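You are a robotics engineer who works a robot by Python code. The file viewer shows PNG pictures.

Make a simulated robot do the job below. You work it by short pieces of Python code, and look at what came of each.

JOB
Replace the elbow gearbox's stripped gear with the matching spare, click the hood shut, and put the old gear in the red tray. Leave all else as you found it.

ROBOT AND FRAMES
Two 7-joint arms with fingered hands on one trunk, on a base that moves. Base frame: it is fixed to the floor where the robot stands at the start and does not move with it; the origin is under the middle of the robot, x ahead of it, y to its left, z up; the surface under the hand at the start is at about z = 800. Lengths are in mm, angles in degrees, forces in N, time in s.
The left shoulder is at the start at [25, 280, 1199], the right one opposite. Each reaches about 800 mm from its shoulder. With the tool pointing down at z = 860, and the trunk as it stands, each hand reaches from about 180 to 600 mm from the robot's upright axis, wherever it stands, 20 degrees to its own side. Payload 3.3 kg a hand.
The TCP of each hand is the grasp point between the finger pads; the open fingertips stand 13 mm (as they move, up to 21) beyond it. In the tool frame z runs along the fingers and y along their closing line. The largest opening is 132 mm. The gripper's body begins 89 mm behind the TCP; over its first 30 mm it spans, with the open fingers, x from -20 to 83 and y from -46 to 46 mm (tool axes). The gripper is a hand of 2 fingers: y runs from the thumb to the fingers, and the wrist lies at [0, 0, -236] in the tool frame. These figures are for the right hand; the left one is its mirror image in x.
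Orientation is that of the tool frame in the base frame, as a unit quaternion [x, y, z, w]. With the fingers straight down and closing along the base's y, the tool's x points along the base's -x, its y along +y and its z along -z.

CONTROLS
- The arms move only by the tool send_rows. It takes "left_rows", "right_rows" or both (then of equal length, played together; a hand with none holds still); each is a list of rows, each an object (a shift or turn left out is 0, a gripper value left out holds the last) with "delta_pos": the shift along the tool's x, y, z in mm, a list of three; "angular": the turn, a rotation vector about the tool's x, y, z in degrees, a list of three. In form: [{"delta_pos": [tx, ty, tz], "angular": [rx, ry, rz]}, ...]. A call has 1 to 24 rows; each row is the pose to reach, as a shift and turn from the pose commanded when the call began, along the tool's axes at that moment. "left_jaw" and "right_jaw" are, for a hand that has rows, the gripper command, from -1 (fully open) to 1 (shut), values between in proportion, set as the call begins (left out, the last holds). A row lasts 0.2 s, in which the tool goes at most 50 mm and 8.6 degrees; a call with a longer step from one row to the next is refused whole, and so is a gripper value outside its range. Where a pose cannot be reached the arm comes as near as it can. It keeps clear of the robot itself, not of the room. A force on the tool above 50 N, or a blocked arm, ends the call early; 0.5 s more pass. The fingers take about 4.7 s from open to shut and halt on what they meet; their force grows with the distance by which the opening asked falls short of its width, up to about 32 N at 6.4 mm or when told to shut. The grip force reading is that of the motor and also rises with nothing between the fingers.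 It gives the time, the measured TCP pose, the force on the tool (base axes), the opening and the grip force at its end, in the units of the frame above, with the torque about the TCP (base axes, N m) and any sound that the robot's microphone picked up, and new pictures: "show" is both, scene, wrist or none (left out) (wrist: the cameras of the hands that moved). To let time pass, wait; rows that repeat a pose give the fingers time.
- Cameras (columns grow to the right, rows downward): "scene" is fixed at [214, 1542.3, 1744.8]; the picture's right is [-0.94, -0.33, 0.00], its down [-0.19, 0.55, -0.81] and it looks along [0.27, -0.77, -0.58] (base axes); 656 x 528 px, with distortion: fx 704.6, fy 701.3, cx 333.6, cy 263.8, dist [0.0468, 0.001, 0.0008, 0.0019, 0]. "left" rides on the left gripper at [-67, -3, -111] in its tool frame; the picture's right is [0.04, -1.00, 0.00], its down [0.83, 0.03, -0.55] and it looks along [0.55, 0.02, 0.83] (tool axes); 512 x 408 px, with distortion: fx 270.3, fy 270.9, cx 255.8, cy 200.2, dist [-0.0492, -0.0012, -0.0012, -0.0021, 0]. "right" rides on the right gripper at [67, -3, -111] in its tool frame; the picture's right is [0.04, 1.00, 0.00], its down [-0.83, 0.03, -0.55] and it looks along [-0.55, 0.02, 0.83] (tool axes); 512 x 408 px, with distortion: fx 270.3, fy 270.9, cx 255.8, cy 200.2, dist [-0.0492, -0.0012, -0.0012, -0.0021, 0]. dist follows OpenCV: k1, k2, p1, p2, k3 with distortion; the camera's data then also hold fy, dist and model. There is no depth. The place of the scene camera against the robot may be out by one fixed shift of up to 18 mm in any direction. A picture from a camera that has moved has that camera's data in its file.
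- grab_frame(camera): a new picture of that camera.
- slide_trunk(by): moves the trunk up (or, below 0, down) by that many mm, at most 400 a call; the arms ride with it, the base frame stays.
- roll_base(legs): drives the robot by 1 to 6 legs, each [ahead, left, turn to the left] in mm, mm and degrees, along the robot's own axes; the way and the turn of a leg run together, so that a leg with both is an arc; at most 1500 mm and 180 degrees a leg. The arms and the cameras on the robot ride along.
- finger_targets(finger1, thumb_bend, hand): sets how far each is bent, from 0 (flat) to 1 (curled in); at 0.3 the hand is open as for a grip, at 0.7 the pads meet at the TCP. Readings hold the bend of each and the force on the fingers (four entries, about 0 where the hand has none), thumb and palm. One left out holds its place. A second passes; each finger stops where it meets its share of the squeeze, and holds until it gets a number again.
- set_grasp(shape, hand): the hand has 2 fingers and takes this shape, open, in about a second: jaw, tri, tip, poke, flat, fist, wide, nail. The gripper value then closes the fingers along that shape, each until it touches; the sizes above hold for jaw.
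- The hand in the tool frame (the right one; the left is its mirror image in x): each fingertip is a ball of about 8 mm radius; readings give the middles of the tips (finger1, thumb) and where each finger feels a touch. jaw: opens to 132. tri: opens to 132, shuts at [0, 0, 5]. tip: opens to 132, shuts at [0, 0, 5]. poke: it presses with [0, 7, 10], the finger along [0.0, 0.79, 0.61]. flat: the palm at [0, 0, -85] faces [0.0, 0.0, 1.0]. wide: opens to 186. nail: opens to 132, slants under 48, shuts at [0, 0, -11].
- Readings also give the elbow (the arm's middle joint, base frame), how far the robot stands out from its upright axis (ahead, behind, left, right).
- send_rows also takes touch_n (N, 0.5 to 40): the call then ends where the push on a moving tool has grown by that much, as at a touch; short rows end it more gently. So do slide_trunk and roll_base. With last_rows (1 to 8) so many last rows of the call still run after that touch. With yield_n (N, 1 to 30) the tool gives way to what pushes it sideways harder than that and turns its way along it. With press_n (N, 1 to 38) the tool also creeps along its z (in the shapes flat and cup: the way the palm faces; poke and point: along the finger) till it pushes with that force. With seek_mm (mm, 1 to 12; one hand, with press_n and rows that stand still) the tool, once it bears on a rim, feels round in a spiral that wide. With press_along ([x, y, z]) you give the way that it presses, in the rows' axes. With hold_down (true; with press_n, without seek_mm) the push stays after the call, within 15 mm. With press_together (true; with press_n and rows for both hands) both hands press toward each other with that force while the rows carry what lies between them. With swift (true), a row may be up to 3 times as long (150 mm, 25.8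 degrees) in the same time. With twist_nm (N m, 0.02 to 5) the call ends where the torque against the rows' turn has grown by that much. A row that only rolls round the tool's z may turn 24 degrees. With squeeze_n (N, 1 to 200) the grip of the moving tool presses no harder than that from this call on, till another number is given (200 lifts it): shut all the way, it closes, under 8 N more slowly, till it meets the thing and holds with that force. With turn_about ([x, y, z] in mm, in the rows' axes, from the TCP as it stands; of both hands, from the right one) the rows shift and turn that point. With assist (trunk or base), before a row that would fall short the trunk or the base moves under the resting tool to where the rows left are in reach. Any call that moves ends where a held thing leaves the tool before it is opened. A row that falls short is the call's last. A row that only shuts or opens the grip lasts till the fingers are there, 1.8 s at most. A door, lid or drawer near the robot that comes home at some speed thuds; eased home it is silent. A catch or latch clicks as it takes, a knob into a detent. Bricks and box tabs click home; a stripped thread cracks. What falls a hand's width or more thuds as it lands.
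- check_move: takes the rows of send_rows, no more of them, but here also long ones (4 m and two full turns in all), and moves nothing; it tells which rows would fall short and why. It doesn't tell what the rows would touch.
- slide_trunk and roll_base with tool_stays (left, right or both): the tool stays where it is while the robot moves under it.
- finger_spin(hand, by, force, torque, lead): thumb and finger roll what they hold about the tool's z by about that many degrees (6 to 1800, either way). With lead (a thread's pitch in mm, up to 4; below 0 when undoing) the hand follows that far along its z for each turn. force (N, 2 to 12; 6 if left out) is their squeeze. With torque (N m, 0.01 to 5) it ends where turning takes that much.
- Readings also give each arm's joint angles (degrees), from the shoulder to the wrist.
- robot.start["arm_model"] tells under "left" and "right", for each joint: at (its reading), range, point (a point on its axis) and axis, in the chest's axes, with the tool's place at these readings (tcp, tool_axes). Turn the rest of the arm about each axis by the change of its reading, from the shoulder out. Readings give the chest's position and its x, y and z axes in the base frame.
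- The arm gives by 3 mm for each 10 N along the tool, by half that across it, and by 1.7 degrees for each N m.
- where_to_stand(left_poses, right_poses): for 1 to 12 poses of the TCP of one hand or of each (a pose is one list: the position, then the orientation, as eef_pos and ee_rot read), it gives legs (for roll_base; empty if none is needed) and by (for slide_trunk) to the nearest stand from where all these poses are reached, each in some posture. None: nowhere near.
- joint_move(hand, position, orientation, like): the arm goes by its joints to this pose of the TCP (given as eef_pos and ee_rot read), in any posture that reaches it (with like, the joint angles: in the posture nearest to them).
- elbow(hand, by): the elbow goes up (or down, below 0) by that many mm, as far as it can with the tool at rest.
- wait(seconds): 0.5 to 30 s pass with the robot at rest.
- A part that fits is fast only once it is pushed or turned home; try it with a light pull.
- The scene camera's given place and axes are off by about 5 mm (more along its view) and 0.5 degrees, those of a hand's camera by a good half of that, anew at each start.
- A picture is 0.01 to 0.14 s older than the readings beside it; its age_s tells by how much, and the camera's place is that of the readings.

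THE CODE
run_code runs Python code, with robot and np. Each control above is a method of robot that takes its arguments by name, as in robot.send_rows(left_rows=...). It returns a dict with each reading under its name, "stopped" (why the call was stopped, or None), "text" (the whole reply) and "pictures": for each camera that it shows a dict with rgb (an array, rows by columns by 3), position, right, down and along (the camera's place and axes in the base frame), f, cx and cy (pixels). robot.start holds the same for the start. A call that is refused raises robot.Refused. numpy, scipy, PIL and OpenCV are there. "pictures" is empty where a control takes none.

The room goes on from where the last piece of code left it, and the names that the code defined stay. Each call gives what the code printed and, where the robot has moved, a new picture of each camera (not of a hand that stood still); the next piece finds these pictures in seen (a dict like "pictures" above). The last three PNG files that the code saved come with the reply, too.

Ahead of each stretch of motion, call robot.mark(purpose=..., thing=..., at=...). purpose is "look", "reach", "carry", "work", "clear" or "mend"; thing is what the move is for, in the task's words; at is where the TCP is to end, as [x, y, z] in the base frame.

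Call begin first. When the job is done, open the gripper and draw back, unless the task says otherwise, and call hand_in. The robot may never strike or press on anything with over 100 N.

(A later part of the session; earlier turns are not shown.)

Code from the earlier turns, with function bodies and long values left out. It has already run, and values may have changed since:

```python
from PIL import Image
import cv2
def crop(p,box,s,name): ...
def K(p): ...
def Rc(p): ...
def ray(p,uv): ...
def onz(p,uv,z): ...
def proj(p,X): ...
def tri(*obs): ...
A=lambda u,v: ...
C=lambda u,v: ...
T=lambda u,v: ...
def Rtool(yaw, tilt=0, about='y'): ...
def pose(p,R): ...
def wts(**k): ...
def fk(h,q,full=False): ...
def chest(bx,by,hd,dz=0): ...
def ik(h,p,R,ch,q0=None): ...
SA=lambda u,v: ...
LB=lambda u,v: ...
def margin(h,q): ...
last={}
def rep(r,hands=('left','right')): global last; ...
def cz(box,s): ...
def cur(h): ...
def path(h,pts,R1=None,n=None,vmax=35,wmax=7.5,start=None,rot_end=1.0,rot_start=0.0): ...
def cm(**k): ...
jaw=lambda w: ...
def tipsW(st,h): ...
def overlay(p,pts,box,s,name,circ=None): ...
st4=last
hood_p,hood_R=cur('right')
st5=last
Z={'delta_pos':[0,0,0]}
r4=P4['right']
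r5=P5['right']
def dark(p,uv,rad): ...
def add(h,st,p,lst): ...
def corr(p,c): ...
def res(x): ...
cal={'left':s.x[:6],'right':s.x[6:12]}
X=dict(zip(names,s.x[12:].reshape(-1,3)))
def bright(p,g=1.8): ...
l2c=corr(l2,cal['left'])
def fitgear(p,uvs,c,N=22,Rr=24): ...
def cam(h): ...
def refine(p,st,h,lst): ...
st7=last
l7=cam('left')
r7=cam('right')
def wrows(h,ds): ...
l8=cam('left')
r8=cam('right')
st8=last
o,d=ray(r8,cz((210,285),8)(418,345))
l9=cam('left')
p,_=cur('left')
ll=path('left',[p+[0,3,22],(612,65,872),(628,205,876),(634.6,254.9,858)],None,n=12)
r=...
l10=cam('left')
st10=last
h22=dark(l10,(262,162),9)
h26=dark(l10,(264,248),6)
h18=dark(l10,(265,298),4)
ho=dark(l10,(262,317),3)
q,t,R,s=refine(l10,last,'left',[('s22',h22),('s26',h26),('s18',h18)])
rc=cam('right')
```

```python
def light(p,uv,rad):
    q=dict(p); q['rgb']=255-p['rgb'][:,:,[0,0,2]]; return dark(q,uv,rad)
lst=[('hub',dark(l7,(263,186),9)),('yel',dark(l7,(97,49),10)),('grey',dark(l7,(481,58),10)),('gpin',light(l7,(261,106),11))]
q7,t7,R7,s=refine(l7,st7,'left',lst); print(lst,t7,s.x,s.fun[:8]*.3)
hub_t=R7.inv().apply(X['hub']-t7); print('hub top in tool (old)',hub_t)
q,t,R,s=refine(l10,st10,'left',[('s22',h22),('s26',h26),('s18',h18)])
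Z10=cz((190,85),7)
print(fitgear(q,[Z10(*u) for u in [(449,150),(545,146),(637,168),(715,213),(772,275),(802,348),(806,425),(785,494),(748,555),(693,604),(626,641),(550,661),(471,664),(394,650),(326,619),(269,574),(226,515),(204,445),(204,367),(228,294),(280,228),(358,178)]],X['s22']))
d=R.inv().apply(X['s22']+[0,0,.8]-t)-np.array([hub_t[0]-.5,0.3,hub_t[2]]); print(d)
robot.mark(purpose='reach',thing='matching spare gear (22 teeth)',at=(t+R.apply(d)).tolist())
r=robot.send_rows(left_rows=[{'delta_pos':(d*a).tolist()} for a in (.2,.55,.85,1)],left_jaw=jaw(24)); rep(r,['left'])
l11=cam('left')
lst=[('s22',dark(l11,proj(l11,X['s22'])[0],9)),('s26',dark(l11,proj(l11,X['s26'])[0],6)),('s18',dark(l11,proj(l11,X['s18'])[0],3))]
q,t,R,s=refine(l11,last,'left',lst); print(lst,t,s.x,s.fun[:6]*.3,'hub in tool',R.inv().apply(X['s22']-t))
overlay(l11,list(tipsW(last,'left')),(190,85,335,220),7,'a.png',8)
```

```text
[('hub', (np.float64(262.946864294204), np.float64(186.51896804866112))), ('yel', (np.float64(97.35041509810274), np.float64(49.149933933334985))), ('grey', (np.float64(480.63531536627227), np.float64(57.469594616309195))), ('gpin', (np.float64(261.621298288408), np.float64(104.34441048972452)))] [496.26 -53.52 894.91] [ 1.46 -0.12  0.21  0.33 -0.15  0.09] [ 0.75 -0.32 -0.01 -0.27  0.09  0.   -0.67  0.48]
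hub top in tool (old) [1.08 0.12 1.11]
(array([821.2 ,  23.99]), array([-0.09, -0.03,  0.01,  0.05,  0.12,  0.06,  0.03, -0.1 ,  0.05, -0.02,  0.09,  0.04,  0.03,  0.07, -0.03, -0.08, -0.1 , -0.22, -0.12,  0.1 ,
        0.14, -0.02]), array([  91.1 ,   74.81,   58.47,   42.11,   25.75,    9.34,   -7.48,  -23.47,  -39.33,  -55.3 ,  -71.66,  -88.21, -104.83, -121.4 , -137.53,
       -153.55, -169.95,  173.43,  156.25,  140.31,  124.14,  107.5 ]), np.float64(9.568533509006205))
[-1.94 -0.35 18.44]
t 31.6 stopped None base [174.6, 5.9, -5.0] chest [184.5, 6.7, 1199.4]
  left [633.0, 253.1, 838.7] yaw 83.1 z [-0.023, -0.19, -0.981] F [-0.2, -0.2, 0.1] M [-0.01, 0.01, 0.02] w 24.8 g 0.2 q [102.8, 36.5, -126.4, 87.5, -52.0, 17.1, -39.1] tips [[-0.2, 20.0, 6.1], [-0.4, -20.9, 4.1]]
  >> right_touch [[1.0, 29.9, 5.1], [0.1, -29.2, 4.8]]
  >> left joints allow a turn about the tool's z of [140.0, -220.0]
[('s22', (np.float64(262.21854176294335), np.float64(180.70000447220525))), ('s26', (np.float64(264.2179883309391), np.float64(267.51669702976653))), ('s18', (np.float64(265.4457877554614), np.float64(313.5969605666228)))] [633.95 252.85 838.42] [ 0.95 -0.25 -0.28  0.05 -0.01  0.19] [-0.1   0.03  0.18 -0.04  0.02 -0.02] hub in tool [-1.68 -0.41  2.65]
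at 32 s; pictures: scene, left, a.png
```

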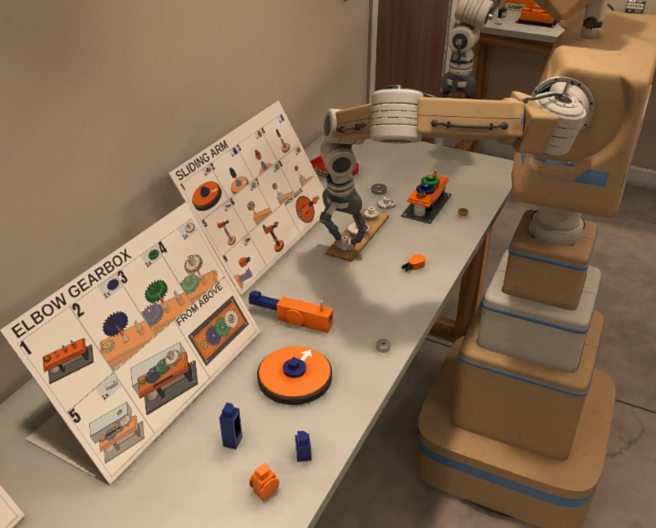

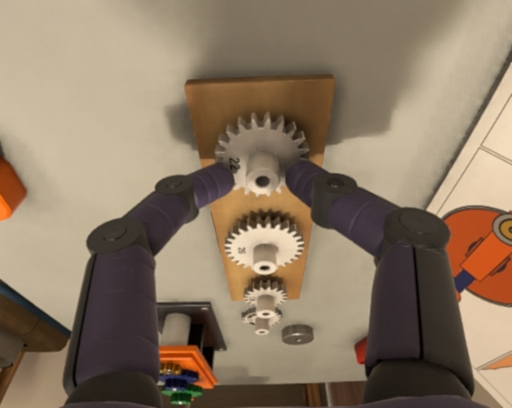

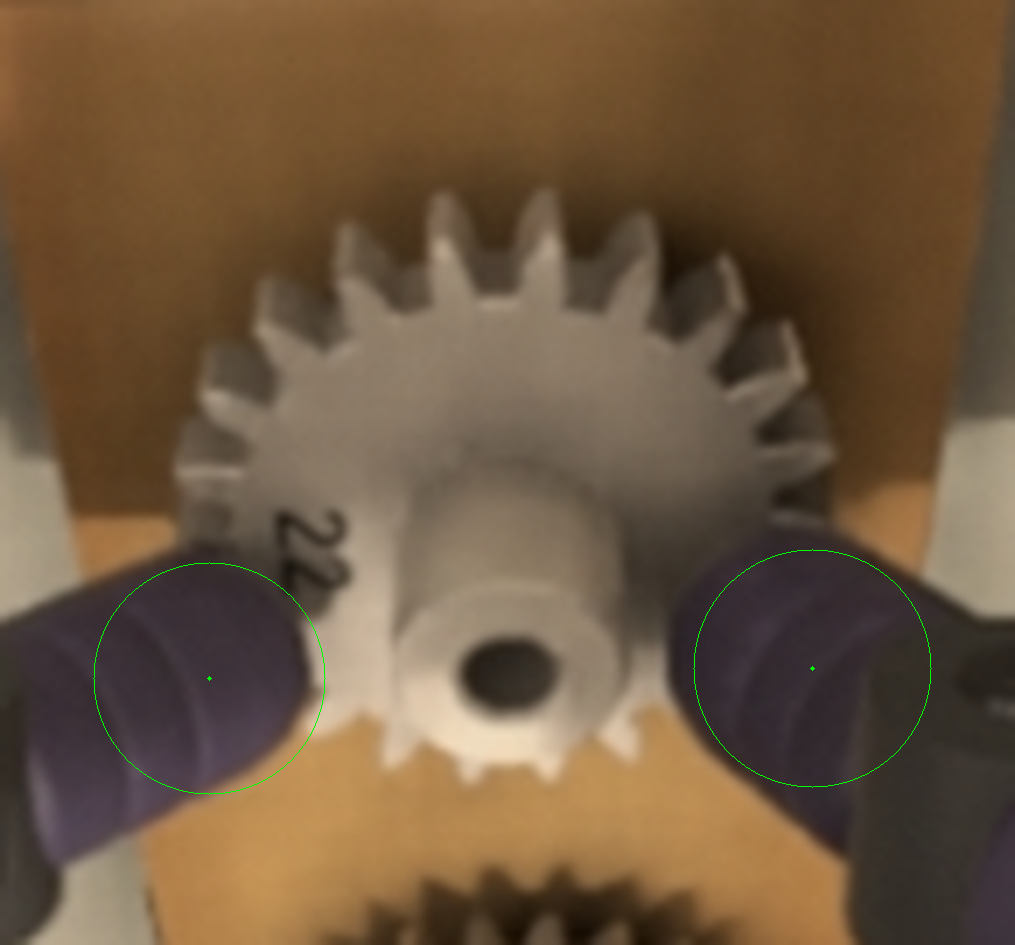

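```python
row={'delta_pos':[-1.9,-0.9,0.5]}
robot.mark(purpose='reach',thing='matching spare gear (22 teeth)',at=[634.5,254.8,837.5])
r=robot.send_rows(left_rows=[row]*4,left_jaw=1,squeeze_n=20); rep(r,['left']); print(r['left_finger forces'])
l12=cam('left'); st12=last; print(dark(l12,(262,184),9))
if 10<r['left_width']<17:
    robot.mark(purpose='carry',thing='matching spare gear (22 teeth)',at=[634.5,254.8,862])
    r=robot.send_rows(left_rows=wrows('left',[(0,0,z) for z in (2,5,10,15,20,25)]),touch_n=10); rep(r,['left'])
l13=cam('left'); st13=last; print(dark(l13,(262,184),9))
overlay(l12,[],(190,85,335,220),6,'a.png',8);overlay(l13,[],(190,85,335,220),6,'b.png',8)
```

```text
t 32.9 stopped None base [174.6, 5.9, -5.0] chest [184.6, 6.8, 1199.4]
  left [634.9, 254.6, 837.8] yaw 83.1 z [-0.023, -0.188, -0.982] F [0.9, 0.4, -0.2] M [0.04, 0.02, -0.01] w 11.7 g 9.3 q [102.7, 36.5, -126.6, 86.9, -51.9, 17.3, -39.6] tips [[-0.2, 13.0, 4.3], [0.2, -13.7, 4.4]]
  >> left_mean force [0.22, 0.16, 0.11]
  >> left_touch [[1.1, 7.7, 5.0], [1.9, -7.9, 4.6]]
  >> right_mean force [0.2, 0.11, -0.81]
  >> right_touch [[0.2, 29.9, 5.2], [-0.3, -29.3, 4.8]]
  >> left joints allow a turn about the tool's z of [140.0, -220.0]
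[17.2, 0.0, 0.0, 0.0, 18.3, 0.1]
(np.float64(259.5292426190737), np.float64(187.384964815808))
t 34.4 stopped None base [174.6, 5.9, -5.0] chest [184.4, 6.7, 1199.4]
  left [635.0, 256.3, 861.3] yaw 83.1 z [-0.021, -0.189, -0.982] F [0.0, 0.6, -0.2] M [0.02, -0.01, -0.02] w 10.6 g 9.3 q [106.0, 37.4, -125.7, 88.6, -54.6, 18.9, -39.1] tips [[-0.2, 13.0, 4.3], [0.3, -14.2, 5.3]]
  >> left_touch [[1.0, 7.6, 4.4], [1.3, -7.6, 5.1]]
  >> right_touch [[-0.3, 30.1, 5.5], [-0.6, -28.6, 4.9]]
  >> left joints allow a turn about the tool's z of [140.0, -220.0]
(np.float64(259.53553078096246), np.float64(186.28425750319371))
at 34 s; pictures: scene, left, a.png, b.png
```

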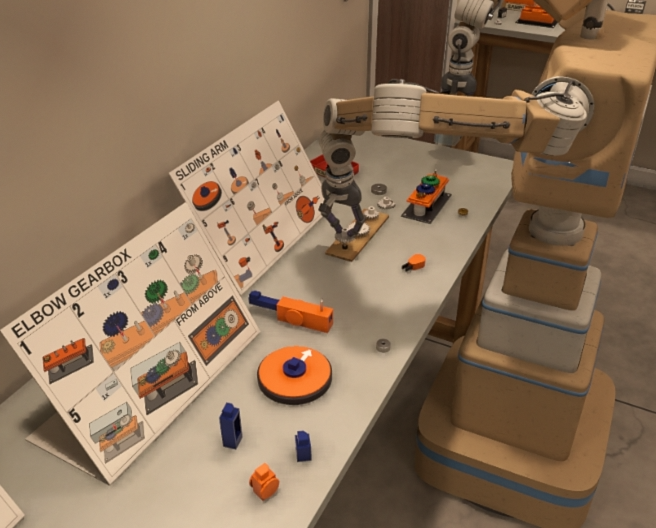

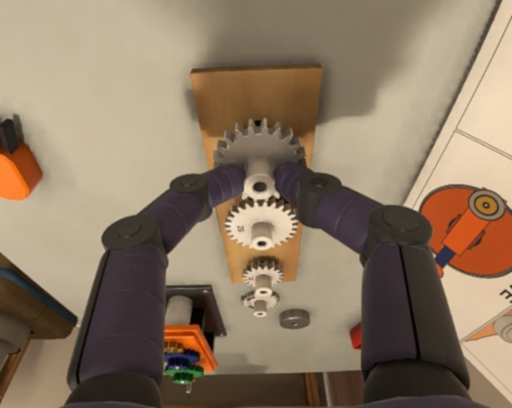

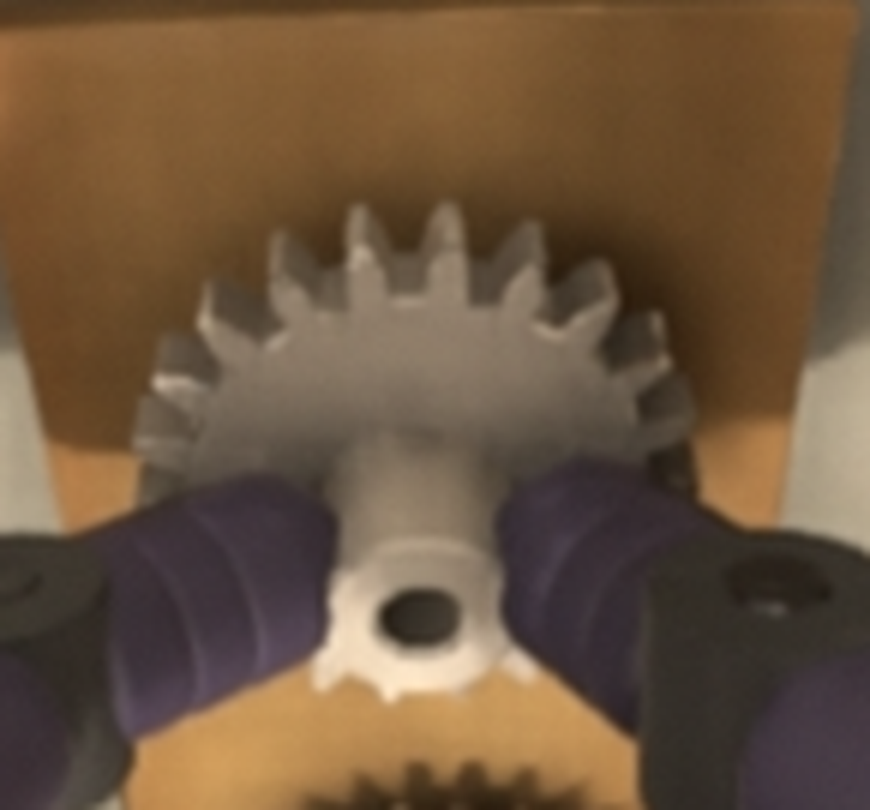

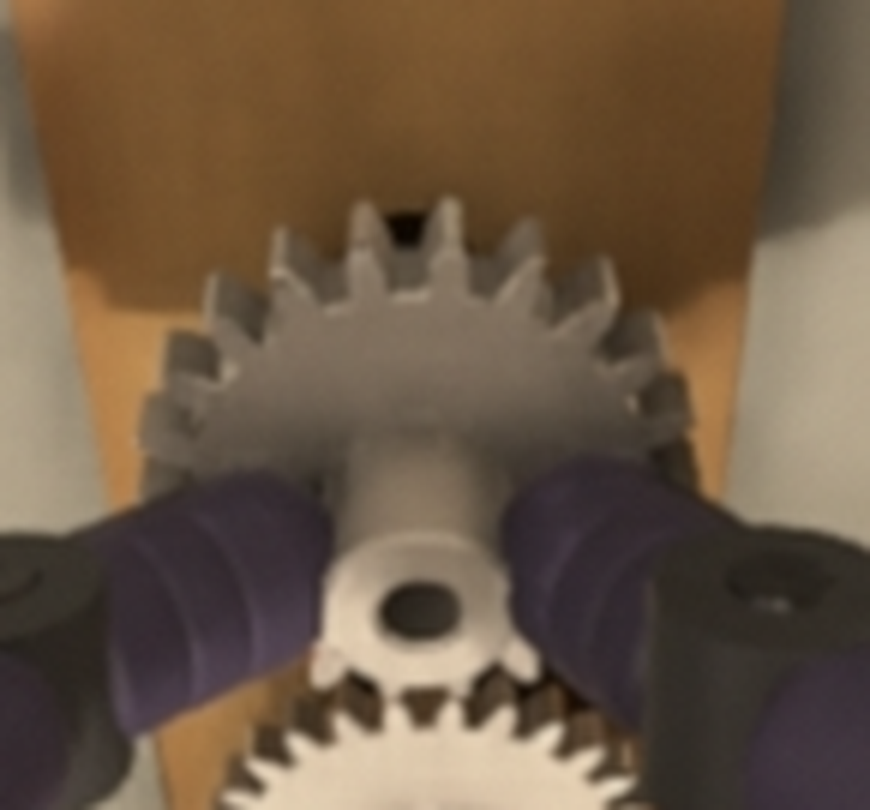

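```python
ll=path('left',[(622,222,895),(560,70,932),(503,-38,934),(496.1,-53.6,916)],Rtool(83,10.7),n=14)
print(cm(left_rows=ll))
robot.mark(purpose='carry',thing='matching spare gear (22 teeth)',at=[496.1,-53.6,916])
r=robot.send_rows(left_rows=ll); rep(r,['left'])
def gearstate():
    l=cam('left'); rr_=cam('right')
    lst=[('yel',dark(l,proj(l,X['yel'])[0],10)),('grey',dark(l,proj(l,X['grey'])[0],10)),('gpin',light(l,proj(l,X['gpin'])[0],11))]
    q,t,R,s=refine(l,last,'left',lst); hb=dark(l,(260,186),9)
    o,d=ray(q,hb); 
    return l,rr_,q,t,R,s,hb
l14,r14,q,t,R,s,hb=gearstate(); print(t,s.x,s.fun[:6]*.3,hb,onz(q,hb,t[2]-1.5))
lst=[('yel',dark(l7,(97,49),10)),('grey',dark(l7,(481,58),10)),('gpin',light(l7,(261,106),11))]
q7,t7,R7,s=refine(l7,st7,'left',lst); print('ref',t7,onz(q7,(262.95,186.5),894))
overlay(bright(l14,1.3),[],(180,50,340,220),6,'a.png',8)
overlay(bright(r14),[],(210,285,320,385),8,'c.png',8)
```

```text
every row is in reach
t 38.4 stopped None base [174.5, 5.9, -5.0] chest [184.3, 4.2, 1199.7]
  left [496.2, -55.1, 916.5] yaw 83.1 z [-0.02, -0.188, -0.982] F [-0.3, 0.2, -0.5] M [-0.03, -0.01, 0.01] w 10.6 g 9.5 q [106.3, -5.9, -104.2, 94.5, -62.2, 11.3, 11.1] tips [[-0.2, 13.0, 4.3], [0.3, -14.2, 5.3]]
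  >> left_touch [[0.6, 8.6, 4.6], [1.2, -8.1, 4.6]]
  >> right_touch [[0.5, 29.7, 4.7], [1.0, -28.5, 4.6]]
  >> left joints allow a turn about the tool's z of [160.0, -170.0]
[496.22 -55.35 916.17] [ 0.02 -0.25 -0.33  0.31 -0.23  0.  ] [ 0.16 -0.29 -0.01 -0.18 -0.1   0.33] (np.float64(259.5021977032569), np.float64(186.48847945126994)) [496.2  -56.81 914.67]
ref [495.97 -53.53 894.96] [495.34 -54.94 894.  ]
at 38 s; pictures: scene, left, a.png, c.png
```

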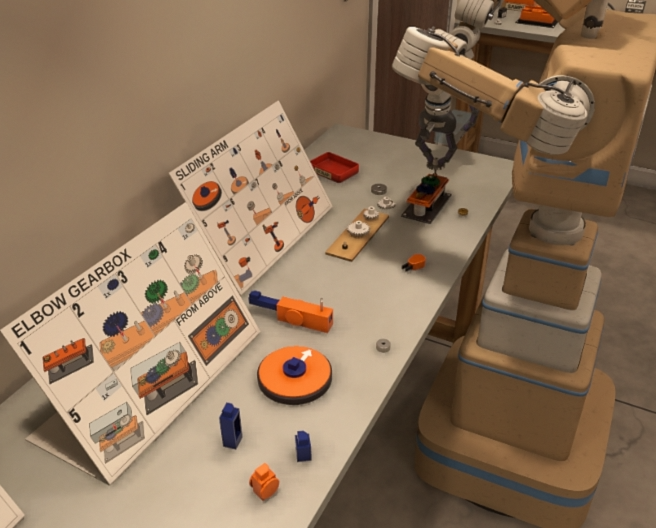

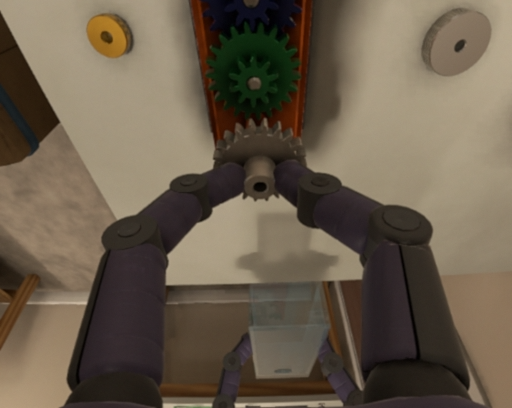

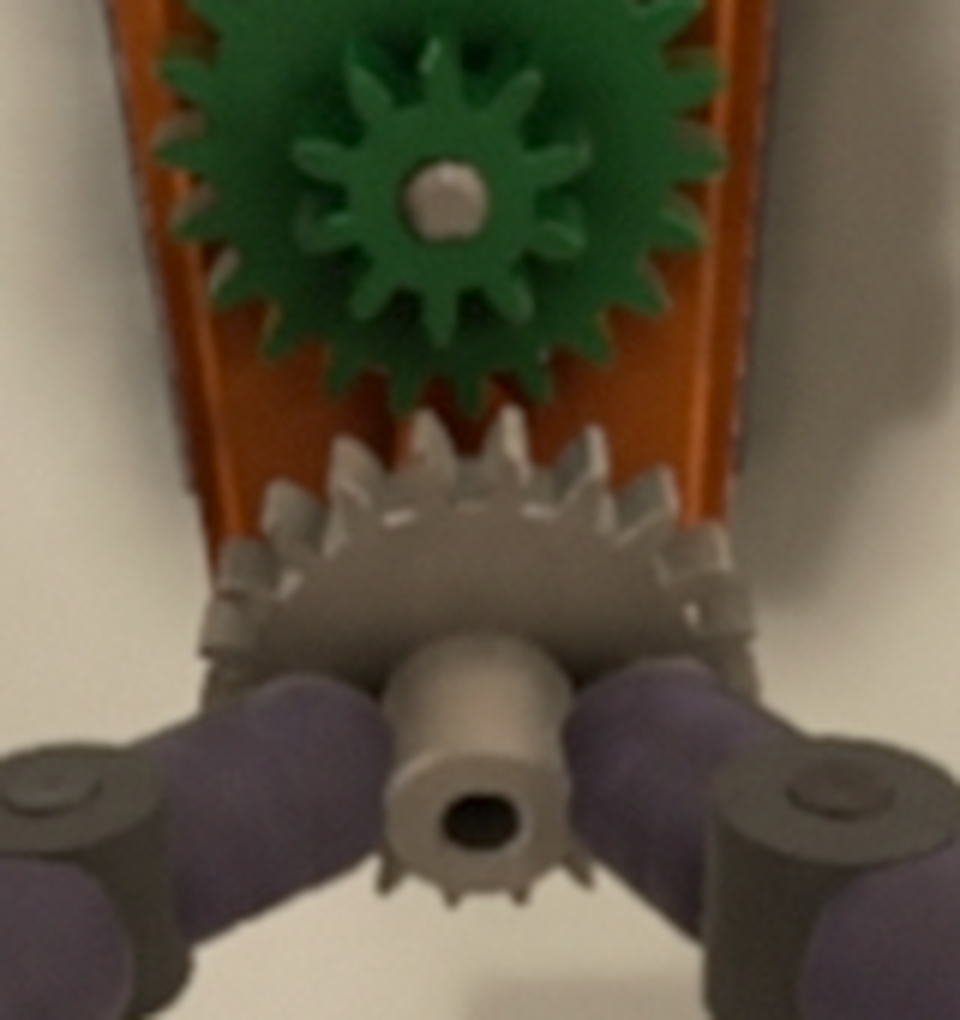

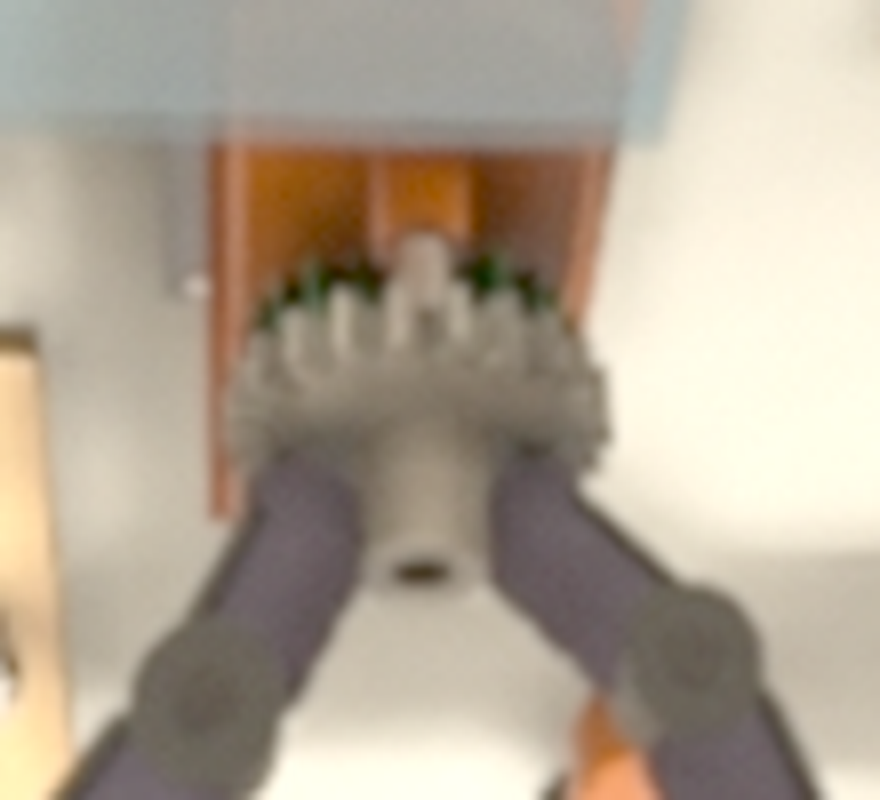

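```python
ZR=cz((210,285),8)
a=dark(r7,ZR(426,408),4); b=dark(r14,ZR(423,571),4); c=dark(r8,ZR(420,623),4); print(a,b,c)
print('ref',tri((q7,(262.95,186.5)),(r7,a)))
print('now',tri((q,hb),(r7,b)))
lst=[('yel',dark(l8,proj(l8,X['yel'])[0],10)),('grey',dark(l8,proj(l8,X['grey'])[0],10)),('gpin',light(l8,proj(l8,X['gpin'])[0],11))]
q8,t8,R8,s=refine(l8,st8,'left',lst); print('lifted old',t8,tri((q8,dark(l8,(263,186),9)),(r7,c)))
print([dark(x,(150.3,284),4) for x in (r7,r8,r14)])
```

```text
(np.float64(262.5428996339231), np.float64(335.8786989017693)) (np.float64(262.23342491281676), np.float64(356.0945004350596)) (np.float64(261.7010088001717), np.float64(362.6804035200687))
ref (array([495.49, -54.87, 894.09]), [0.1, 0.1])
now (array([496.22, -56.68, 914.81]), [0.0, 0.0])
lifted old [495.26 -52.77 920.71] (array([496.83, -54.88, 919.91]), [0.1, 0.1])
[(np.float64(150.33564700049575), np.float64(284.19550487522724)), (np.float64(150.35329688535452), np.float64(284.08030980781973)), (np.float64(150.2853881278539), np.float64(284.10045662100464))]
at 38 s; pictures: none, as the robot has not moved
```

```python
robot.mark(purpose='carry',thing='matching spare gear (22 teeth)',at=[495.6,-53.4,895.4])
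ds=[(-.6,1.8,-z) for z in (2,4.5,7,9,11,13,15,17,19,20.5,22,23)]
r=robot.send_rows(left_rows=wrows('left',ds),touch_n=4); rep(r,['left'])
l15,r15,q,t,R,s,hb=gearstate(); b=dark(r15,proj(r7,t+[0,-1.4,-1.4])[0],4); print(t,hb,b,tri((q,hb),(r7,b)))
overlay(bright(l15,1.3),[],(180,50,340,220),6,'a.png',8)
overlay(bright(r15),[],(210,285,320,385),8,'c.png',8)
```

```text
t 41.5 stopped stopped in row 12 (left hand): the force on the tool changed by as much as was asked; the commanded pose now lies on the row's line, as far along as the tool got base [174.6, 5.9, -5.0] chest [184.4, 4.2, 1199.7]
  left [496.7, -51.5, 894.6] yaw 83.2 z [-0.02, -0.185, -0.983] F [0.7, -0.4, 0.6] M [0.01, 0.02, 0.01] w 11.3 g 12.8 q [103.5, -6.2, -106.1, 94.2, -61.1, 8.8, 10.4] tips [[-0.2, 13.0, 4.3], [0.3, -13.8, 4.7]]
  >> left_touch [[1.2, 8.1, 5.8], [0.9, -8.2, 5.1]]
  >> right_touch [[0.0, 30.3, 5.0], [0.7, -28.3, 5.4]]
  >> left joints allow a turn about the tool's z of [150.0, -170.0]
  >> stopped in row 12 (left hand) the force on the tool changed by as much as was asked; the commanded pose now lies on the row's line, as far along as the tool got
[498.14 -50.99 894.63] (np.float64(259.3793774319066), np.float64(187.2612990122718)) (np.float64(263.12059413197665), np.float64(335.8047405523099)) (array([495.05, -54.88, 894.04]), [0.0, 0.0])
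at 41 s; pictures: scene, left, a.png, c.png
```

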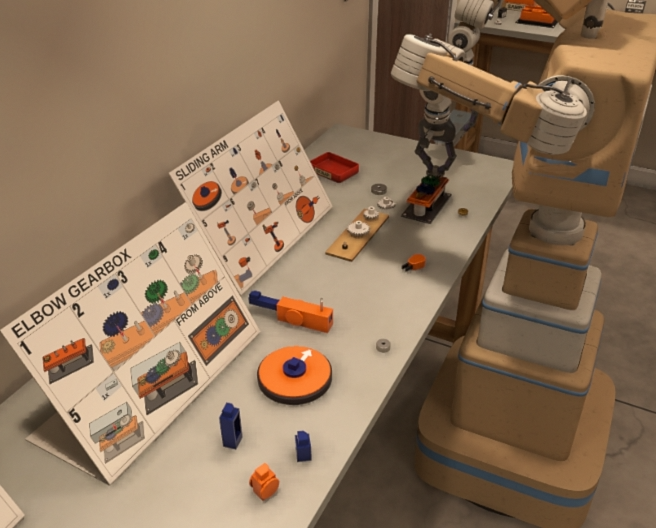

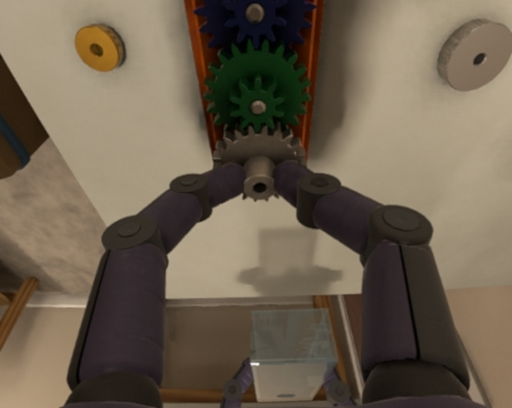

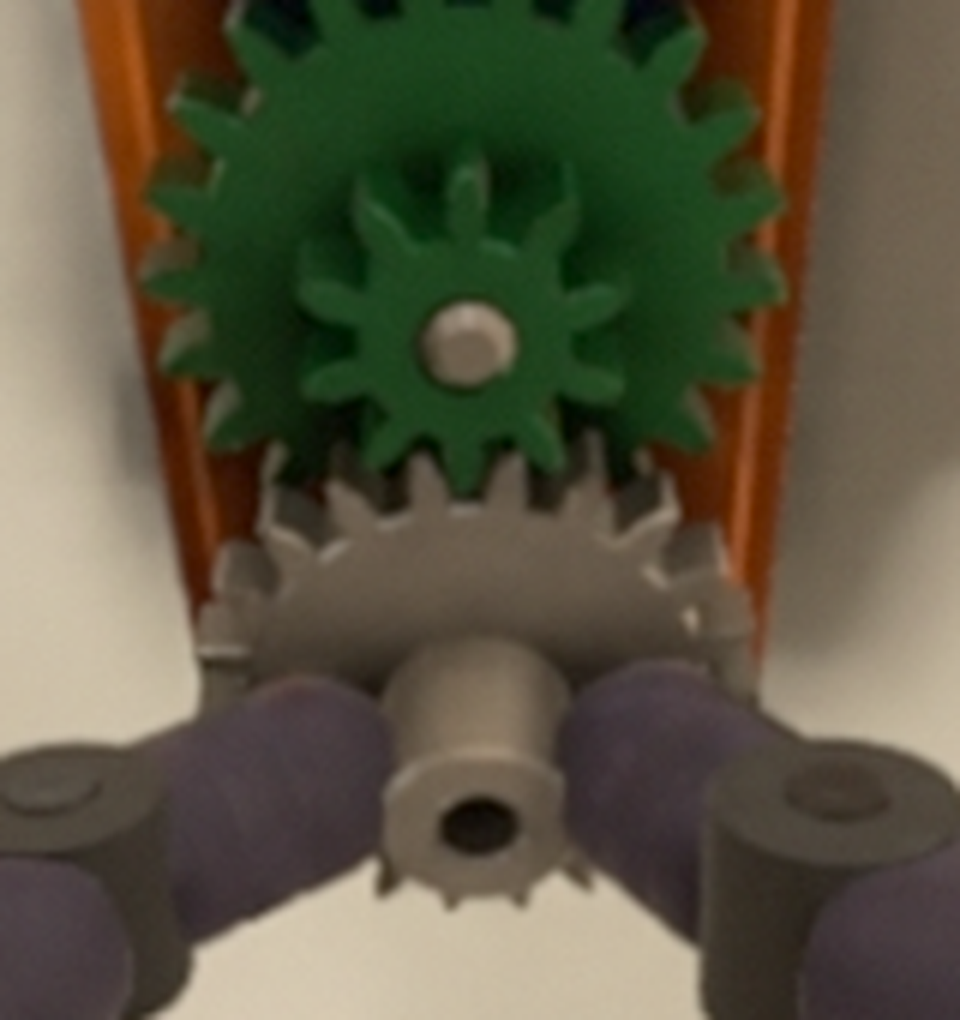

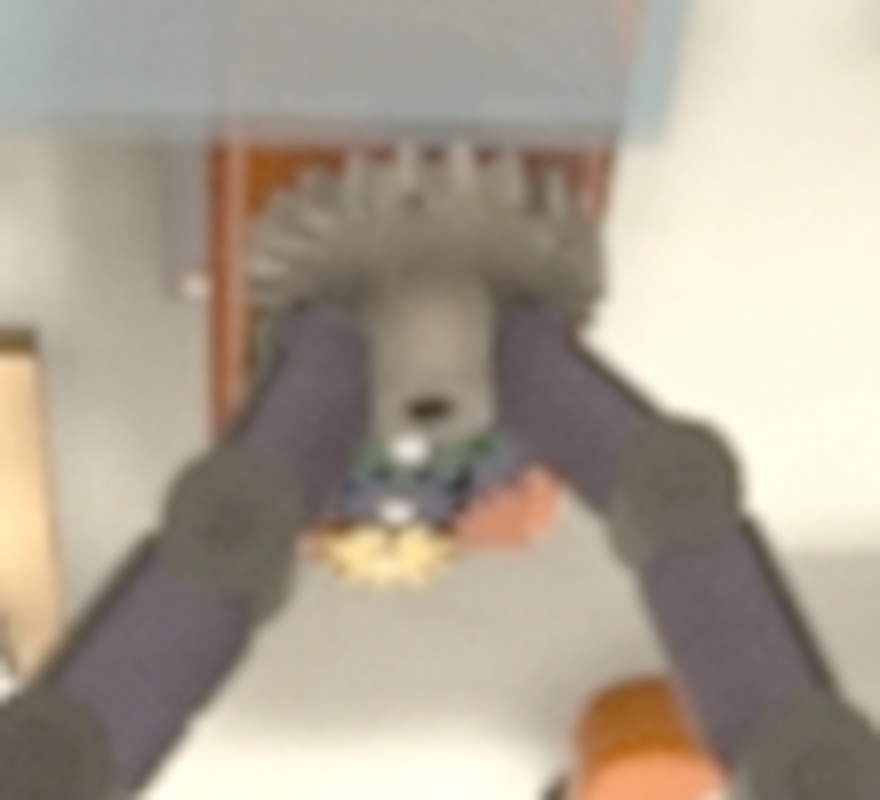

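```python
robot.mark(purpose='clear',thing='matching spare gear (22 teeth)',at=[496.7,-51.5,895])
r=robot.send_rows(left_rows=[Z],left_jaw=jaw(23)); rep(r,['left'])
p,_=cur('left')
ll=path('left',[p+[0,2,22],(498,10,955),(490,140,990),(470,230,1005)],None,n=12)
rr=path('right',[(494,-175,948),(500,-55,950),(502,-12,933)],hood_R,n=11)
ll=ll+ll[-1:]*3; rr=[Z]*4+rr
print(cm(left_rows=ll,right_rows=rr))
if r['left_width']>19:
    robot.mark(purpose='carry',thing='hood of the elbow gearbox',at=[502,-12,933])
    r=robot.send_rows(left_rows=ll,right_rows=rr); rep(r)
```

```text
t 42.8 stopped None base [174.5, 5.9, -5.0] chest [184.3, 4.2, 1199.7]
  left [496.4, -51.5, 894.3] yaw 83.1 z [-0.022, -0.185, -0.983] F [0.4, -0.2, 0.5] M [0.01, 0.02, 0.03] w 23.5 g 0.1 q [103.5, -6.3, -106.1, 94.2, -61.0, 8.7, 10.4] tips [[0.5, 19.4, 5.0], [0.7, -19.8, 5.1]]
  >> left_mean force [0.35, 0.11, 0.83]
  >> right_mean force [-0.31, 0.14, -0.58]
  >> right_touch [[0.2, 29.2, 5.1], [1.2, -29.3, 4.5]]
  >> left joints allow a turn about the tool's z of [150.0, -170.0]
every row is in reach
t 46.8 stopped None base [174.6, 6.0, -5.0] chest [181.8, 8.5, 1199.9]
  left [470.3, 229.0, 1005.8] yaw 83.2 z [-0.022, -0.188, -0.982] F [0.8, -0.9, 1.0] M [0.0, 0.01, 0.0] w 23.5 g 0.0 q [127.2, 52.4, -104.2, 139.0, -71.5, 25.6, -1.4] tips [[0.5, 19.4, 5.0], [0.7, -19.8, 5.1]]
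  right [503.2, -12.1, 931.3] yaw 82.9 z [-0.001, 0.001, -1.0] F [-0.4, 0.3, -0.3] M [0.0, -0.03, 0.05] w 52.1 g 24.2 q [116.6, -13.9, -112.3, 89.8, -61.2, 24.4, 17.3] tips [[0.2, 33.6, 5.2], [0.3, -33.3, 5.3]]
  >> right_touch [[-0.2, 29.6, 5.8], [-0.5, -28.8, 4.2]]
  >> left joints allow a turn about the tool's z of [170.0, -170.0]
  >> right joints allow a turn about the tool's z of [160.0, -10.0]
at 47 s; pictures: scene, right, left
```

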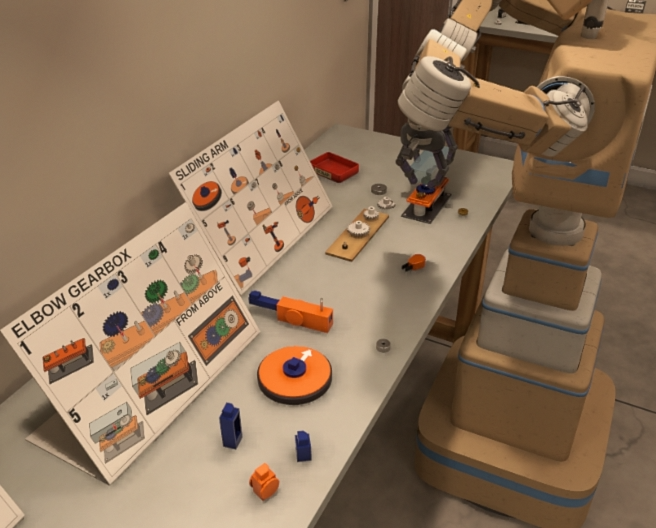

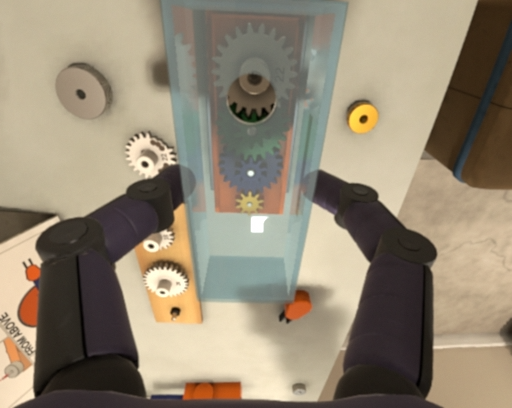

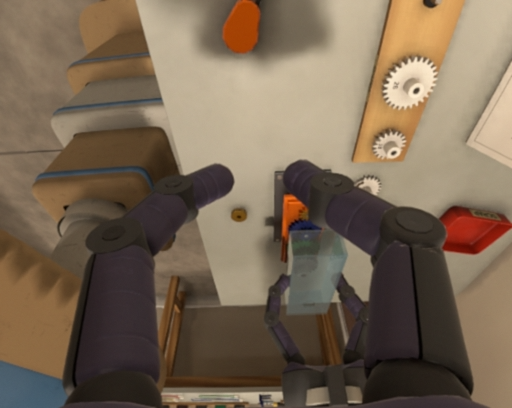

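```python
r4c=corr(r4,cal['right']); r5c=corr(r5,cal['right'])
X['bpin']=X['gpin']+(X['gpin']-X['hub'])*[1,1,0]*1.0; X['bpin'][2]=876
bp=tri((q7,light(l7,(258,11),12)),(r7,ZR(397,511)),(r5c,light(r5c,(247,203),7))); print(bp); X['bpin']=bp[0]
def hoodstate(p,st,hubuv,bp):
    lst=[('yel',dark(p,proj(p,X['yel'])[0],8)),('grey',dark(p,proj(p,X['grey'])[0],9)),('hub',dark(p,hubuv,8)),('bpin',light(p,bp,6)),('s26',dark(p,proj(p,X['s26'])[0],4))]
    q,t,R,s=refine(p,st,'right',lst); y=R.apply([0,1,0]); print(t,'yaw',np.degrees(np.arctan2(-y[0],y[1])).round(2),R.apply([0,0,100]),s.fun[:10]*.3); return q,t,R
q4,t4,R4=hoodstate(r4c,st4,(252,103),(247,220))
q5,t5,R5=hoodstate(r5c,st5,(251,93),(247,203))
r16=cam('right'); q16,t16,R16=hoodstate(r16,last,(254,80),(250,173))
X['old']=tri((q16,dark(r16,(144,163),5)),(rc,dark(rc,cz((125,260),6)(386,345),3)),(l10,ho)); print(X['old']); X['old']=X['old'][0]
Image.fromarray(np.hstack([cv2.resize(x['rgb'][0:310,150:360],None,fx=3,fy=3,interpolation=cv2.INTER_CUBIC) for x in (r4,r16)])).save('a.png')
```

```text
(array([503.82,  10.48, 872.6 ]), [0.1, 0.4, 0.3])
[502.14 -10.11 878.59] yaw 83.0 [  -0.5    -0.36 -100.  ] [ 0.32 -0.73  0.15 -0.72 -0.43  0.97  0.53 -0.74 -0.36  0.82]
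[501.08 -12.91 896.2 ] yaw 82.97 [  -0.39   -0.07 -100.  ] [-0.01 -0.27  0.05 -0.38 -0.48  0.37  0.8  -0.13 -0.24  0.23]
[501.93 -13.49 932.78] yaw 83.02 [  -0.3     0.39 -100.  ] [-0.12  0.07  0.02  0.04 -0.18 -0.49  0.43  0.64 -0.05 -0.17]
(array([600.79,  19.1 , 821.73]), [0.5, 0.6, 0.3])
at 47 s; pictures: a.png
```

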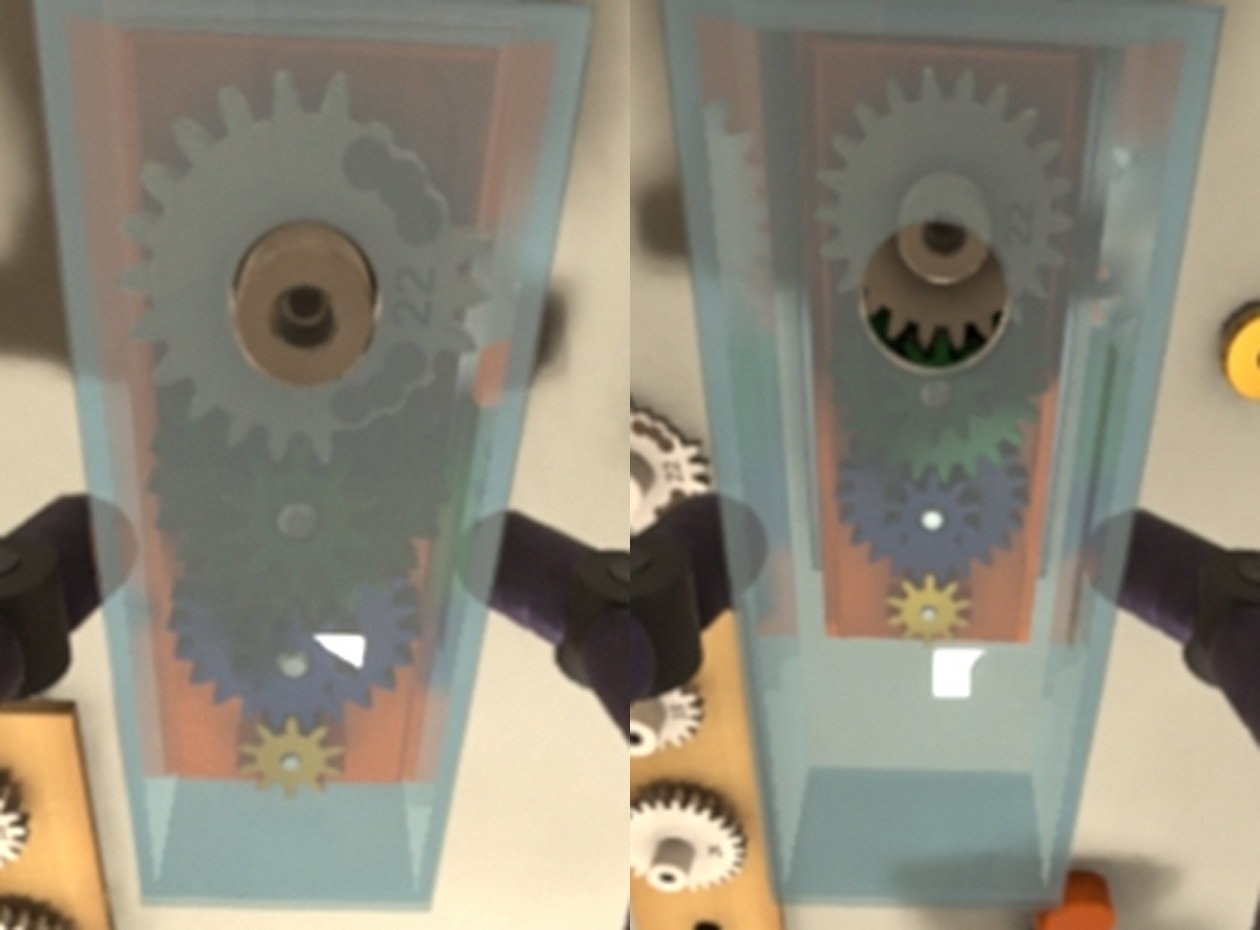

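```python
lst=[('yel',dark(r4c,(388,143),8)),('grey',dark(r4c,(36,113),9)),('hub',(250.6,105.0)),('bpin',light(r4c,(247,220),6)),('s26',dark(r4c,(147,336),4))]
q4,t4,R4,s=refine(r4c,st4,'right',lst); print(t4,R4.apply([0,0,100]),s.fun[:10]*.3)
for q,t in ((q4,t4),(q5,t5),(q16,t16)):
    print('hole',onz(q,(251.3,98.3),t[2]+6.5),'far corners',onz(q,(197,302),t[2]+6.5),onz(q,(293,303),t[2]+6.5))
from scipy.ndimage import map_coordinates
for x in (r4,r5,r16): print(x['rgb'][296:308,215:265].astype(float).mean(1)[:,0].round(0), x['rgb'][0:8,325:340].astype(float).mean(1)[:,0].round(0))
```

```text
[501.85 -10.66 878.56] [  -0.38    0.06 -100.  ] [ 0.05 -0.32  0.1  -0.21 -0.08  0.23  0.11  0.01 -0.11  0.19]
hole [495.82 -55.   885.06] far corners [539.09  59.44 885.06] [481.24  65.24 885.06]
hole [495.87 -54.98 902.7 ] far corners [539.44  60.7  902.7 ] [480.94  66.71 902.7 ]
hole [496.91 -55.37 939.28] far corners [540.38  60.09 939.28] [482.06  66.12 939.28]
[148. 149. 152. 162. 176. 185. 199. 225. 245. 251. 252. 252.] [103. 113. 120. 123. 126. 127. 127. 126.]
[140. 142. 148. 160. 171. 180. 200. 224. 235. 236. 233. 229.] [102. 108. 112. 115. 119. 120. 120. 120.]
[121. 123. 127. 134. 139. 146. 162. 180. 188. 191. 192. 193.] [108. 110. 111. 113. 115. 116. 115. 115.]
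at 47 s; pictures: none, as the robot has not moved
```

```python
robot.mark(purpose='carry',thing='hood of the elbow gearbox',at=[501.5,-12,880])
ds=[(-.9,.2,-z) for z in (5,10,15,20,25,30,35,40,44,47,49.5,51.5,53,54.5)]
r=robot.send_rows(right_rows=wrows('right',ds),touch_n=4); rep(r,['right'])
r17=cam('right')
Image.fromarray(np.hstack([cv2.resize(x['rgb'][0:310,150:360],None,fx=3,fy=3,interpolation=cv2.INTER_CUBIC) for x in (r4,r17)])).save('a.png')
```

```text
t 50.4 stopped stopped in row 14 (right hand): the force on the tool changed by as much as was asked; the commanded pose now lies on the row's line, as far along as the tool got base [174.6, 5.9, -5.0] chest [182.2, 8.4, 1199.9]
  right [501.8, -10.9, 879.4] yaw 82.8 z [0.0, 0.0, -1.0] F [3.4, -1.0, 1.0] M [0.0, -0.05, -0.02] w 52.1 g 23.9 q [109.3, -15.9, -116.7, 88.2, -58.6, 17.9, 17.1] tips [[0.2, 33.6, 5.2], [0.3, -33.3, 5.3]]
  >> right_touch [[-0.1, 29.9, 4.8], [-0.2, -29.0, 5.4]]
  >> right joints allow a turn about the tool's z of [160.0, 0.0]
  >> stopped in row 14 (right hand) the force on the tool changed by as much as was asked; the commanded pose now lies on the row's line, as far along as the tool got
at 50 s; pictures: scene, right, a.png
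```

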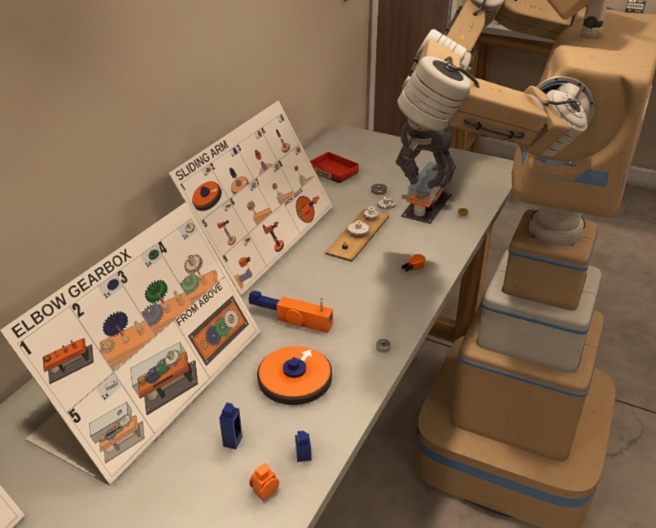

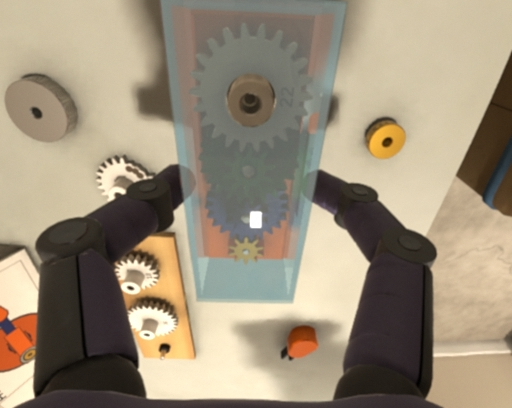

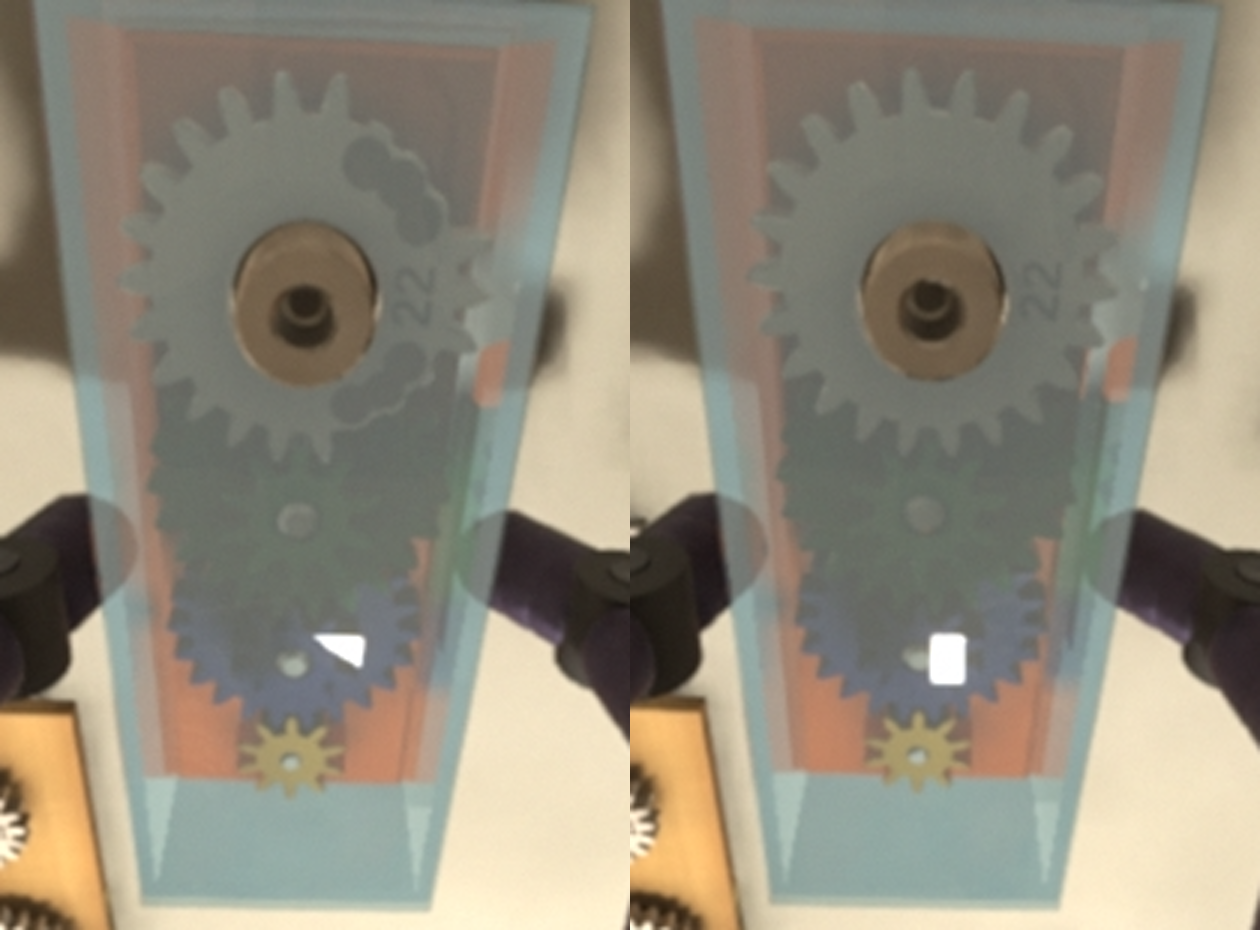

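```python
robot.mark(purpose='work',thing='hood of the elbow gearbox',at=[502.2,-11,878])
r=robot.send_rows(right_rows=wrows('right',[(.5,0,-z) for z in (1.2,2.4,3.6,4.8,6,7)]),touch_n=18); rep(r,['right'])
r18=cam('right')
Image.fromarray(np.hstack([cv2.resize(x['rgb'][0:310,150:360],None,fx=3,fy=3,interpolation=cv2.INTER_CUBIC) for x in (r4,r18)])).save('a.png')
```

```text
t 51.9 stopped None base [174.5, 5.9, -5.0] chest [183.2, 7.0, 1200.3]
  right [500.8, -12.1, 875.8] yaw 82.8 z [0.002, 0.001, -1.0] F [1.4, -2.1, 15.5] M [-0.05, -0.05, -0.01] w 52.1 g 24.0 q [108.9, -15.9, -117.0, 87.8, -58.5, 17.7, 16.8] tips [[0.2, 33.6, 5.2], [0.3, -33.3, 5.3]]
  >> right_touch [[0.1, 31.5, 4.9], [-0.3, -28.8, 5.2]]
  >> right joints allow a turn about the tool's z of [160.0, 0.0]
  >> heard snap
at 52 s; pictures: scene, a.png
```

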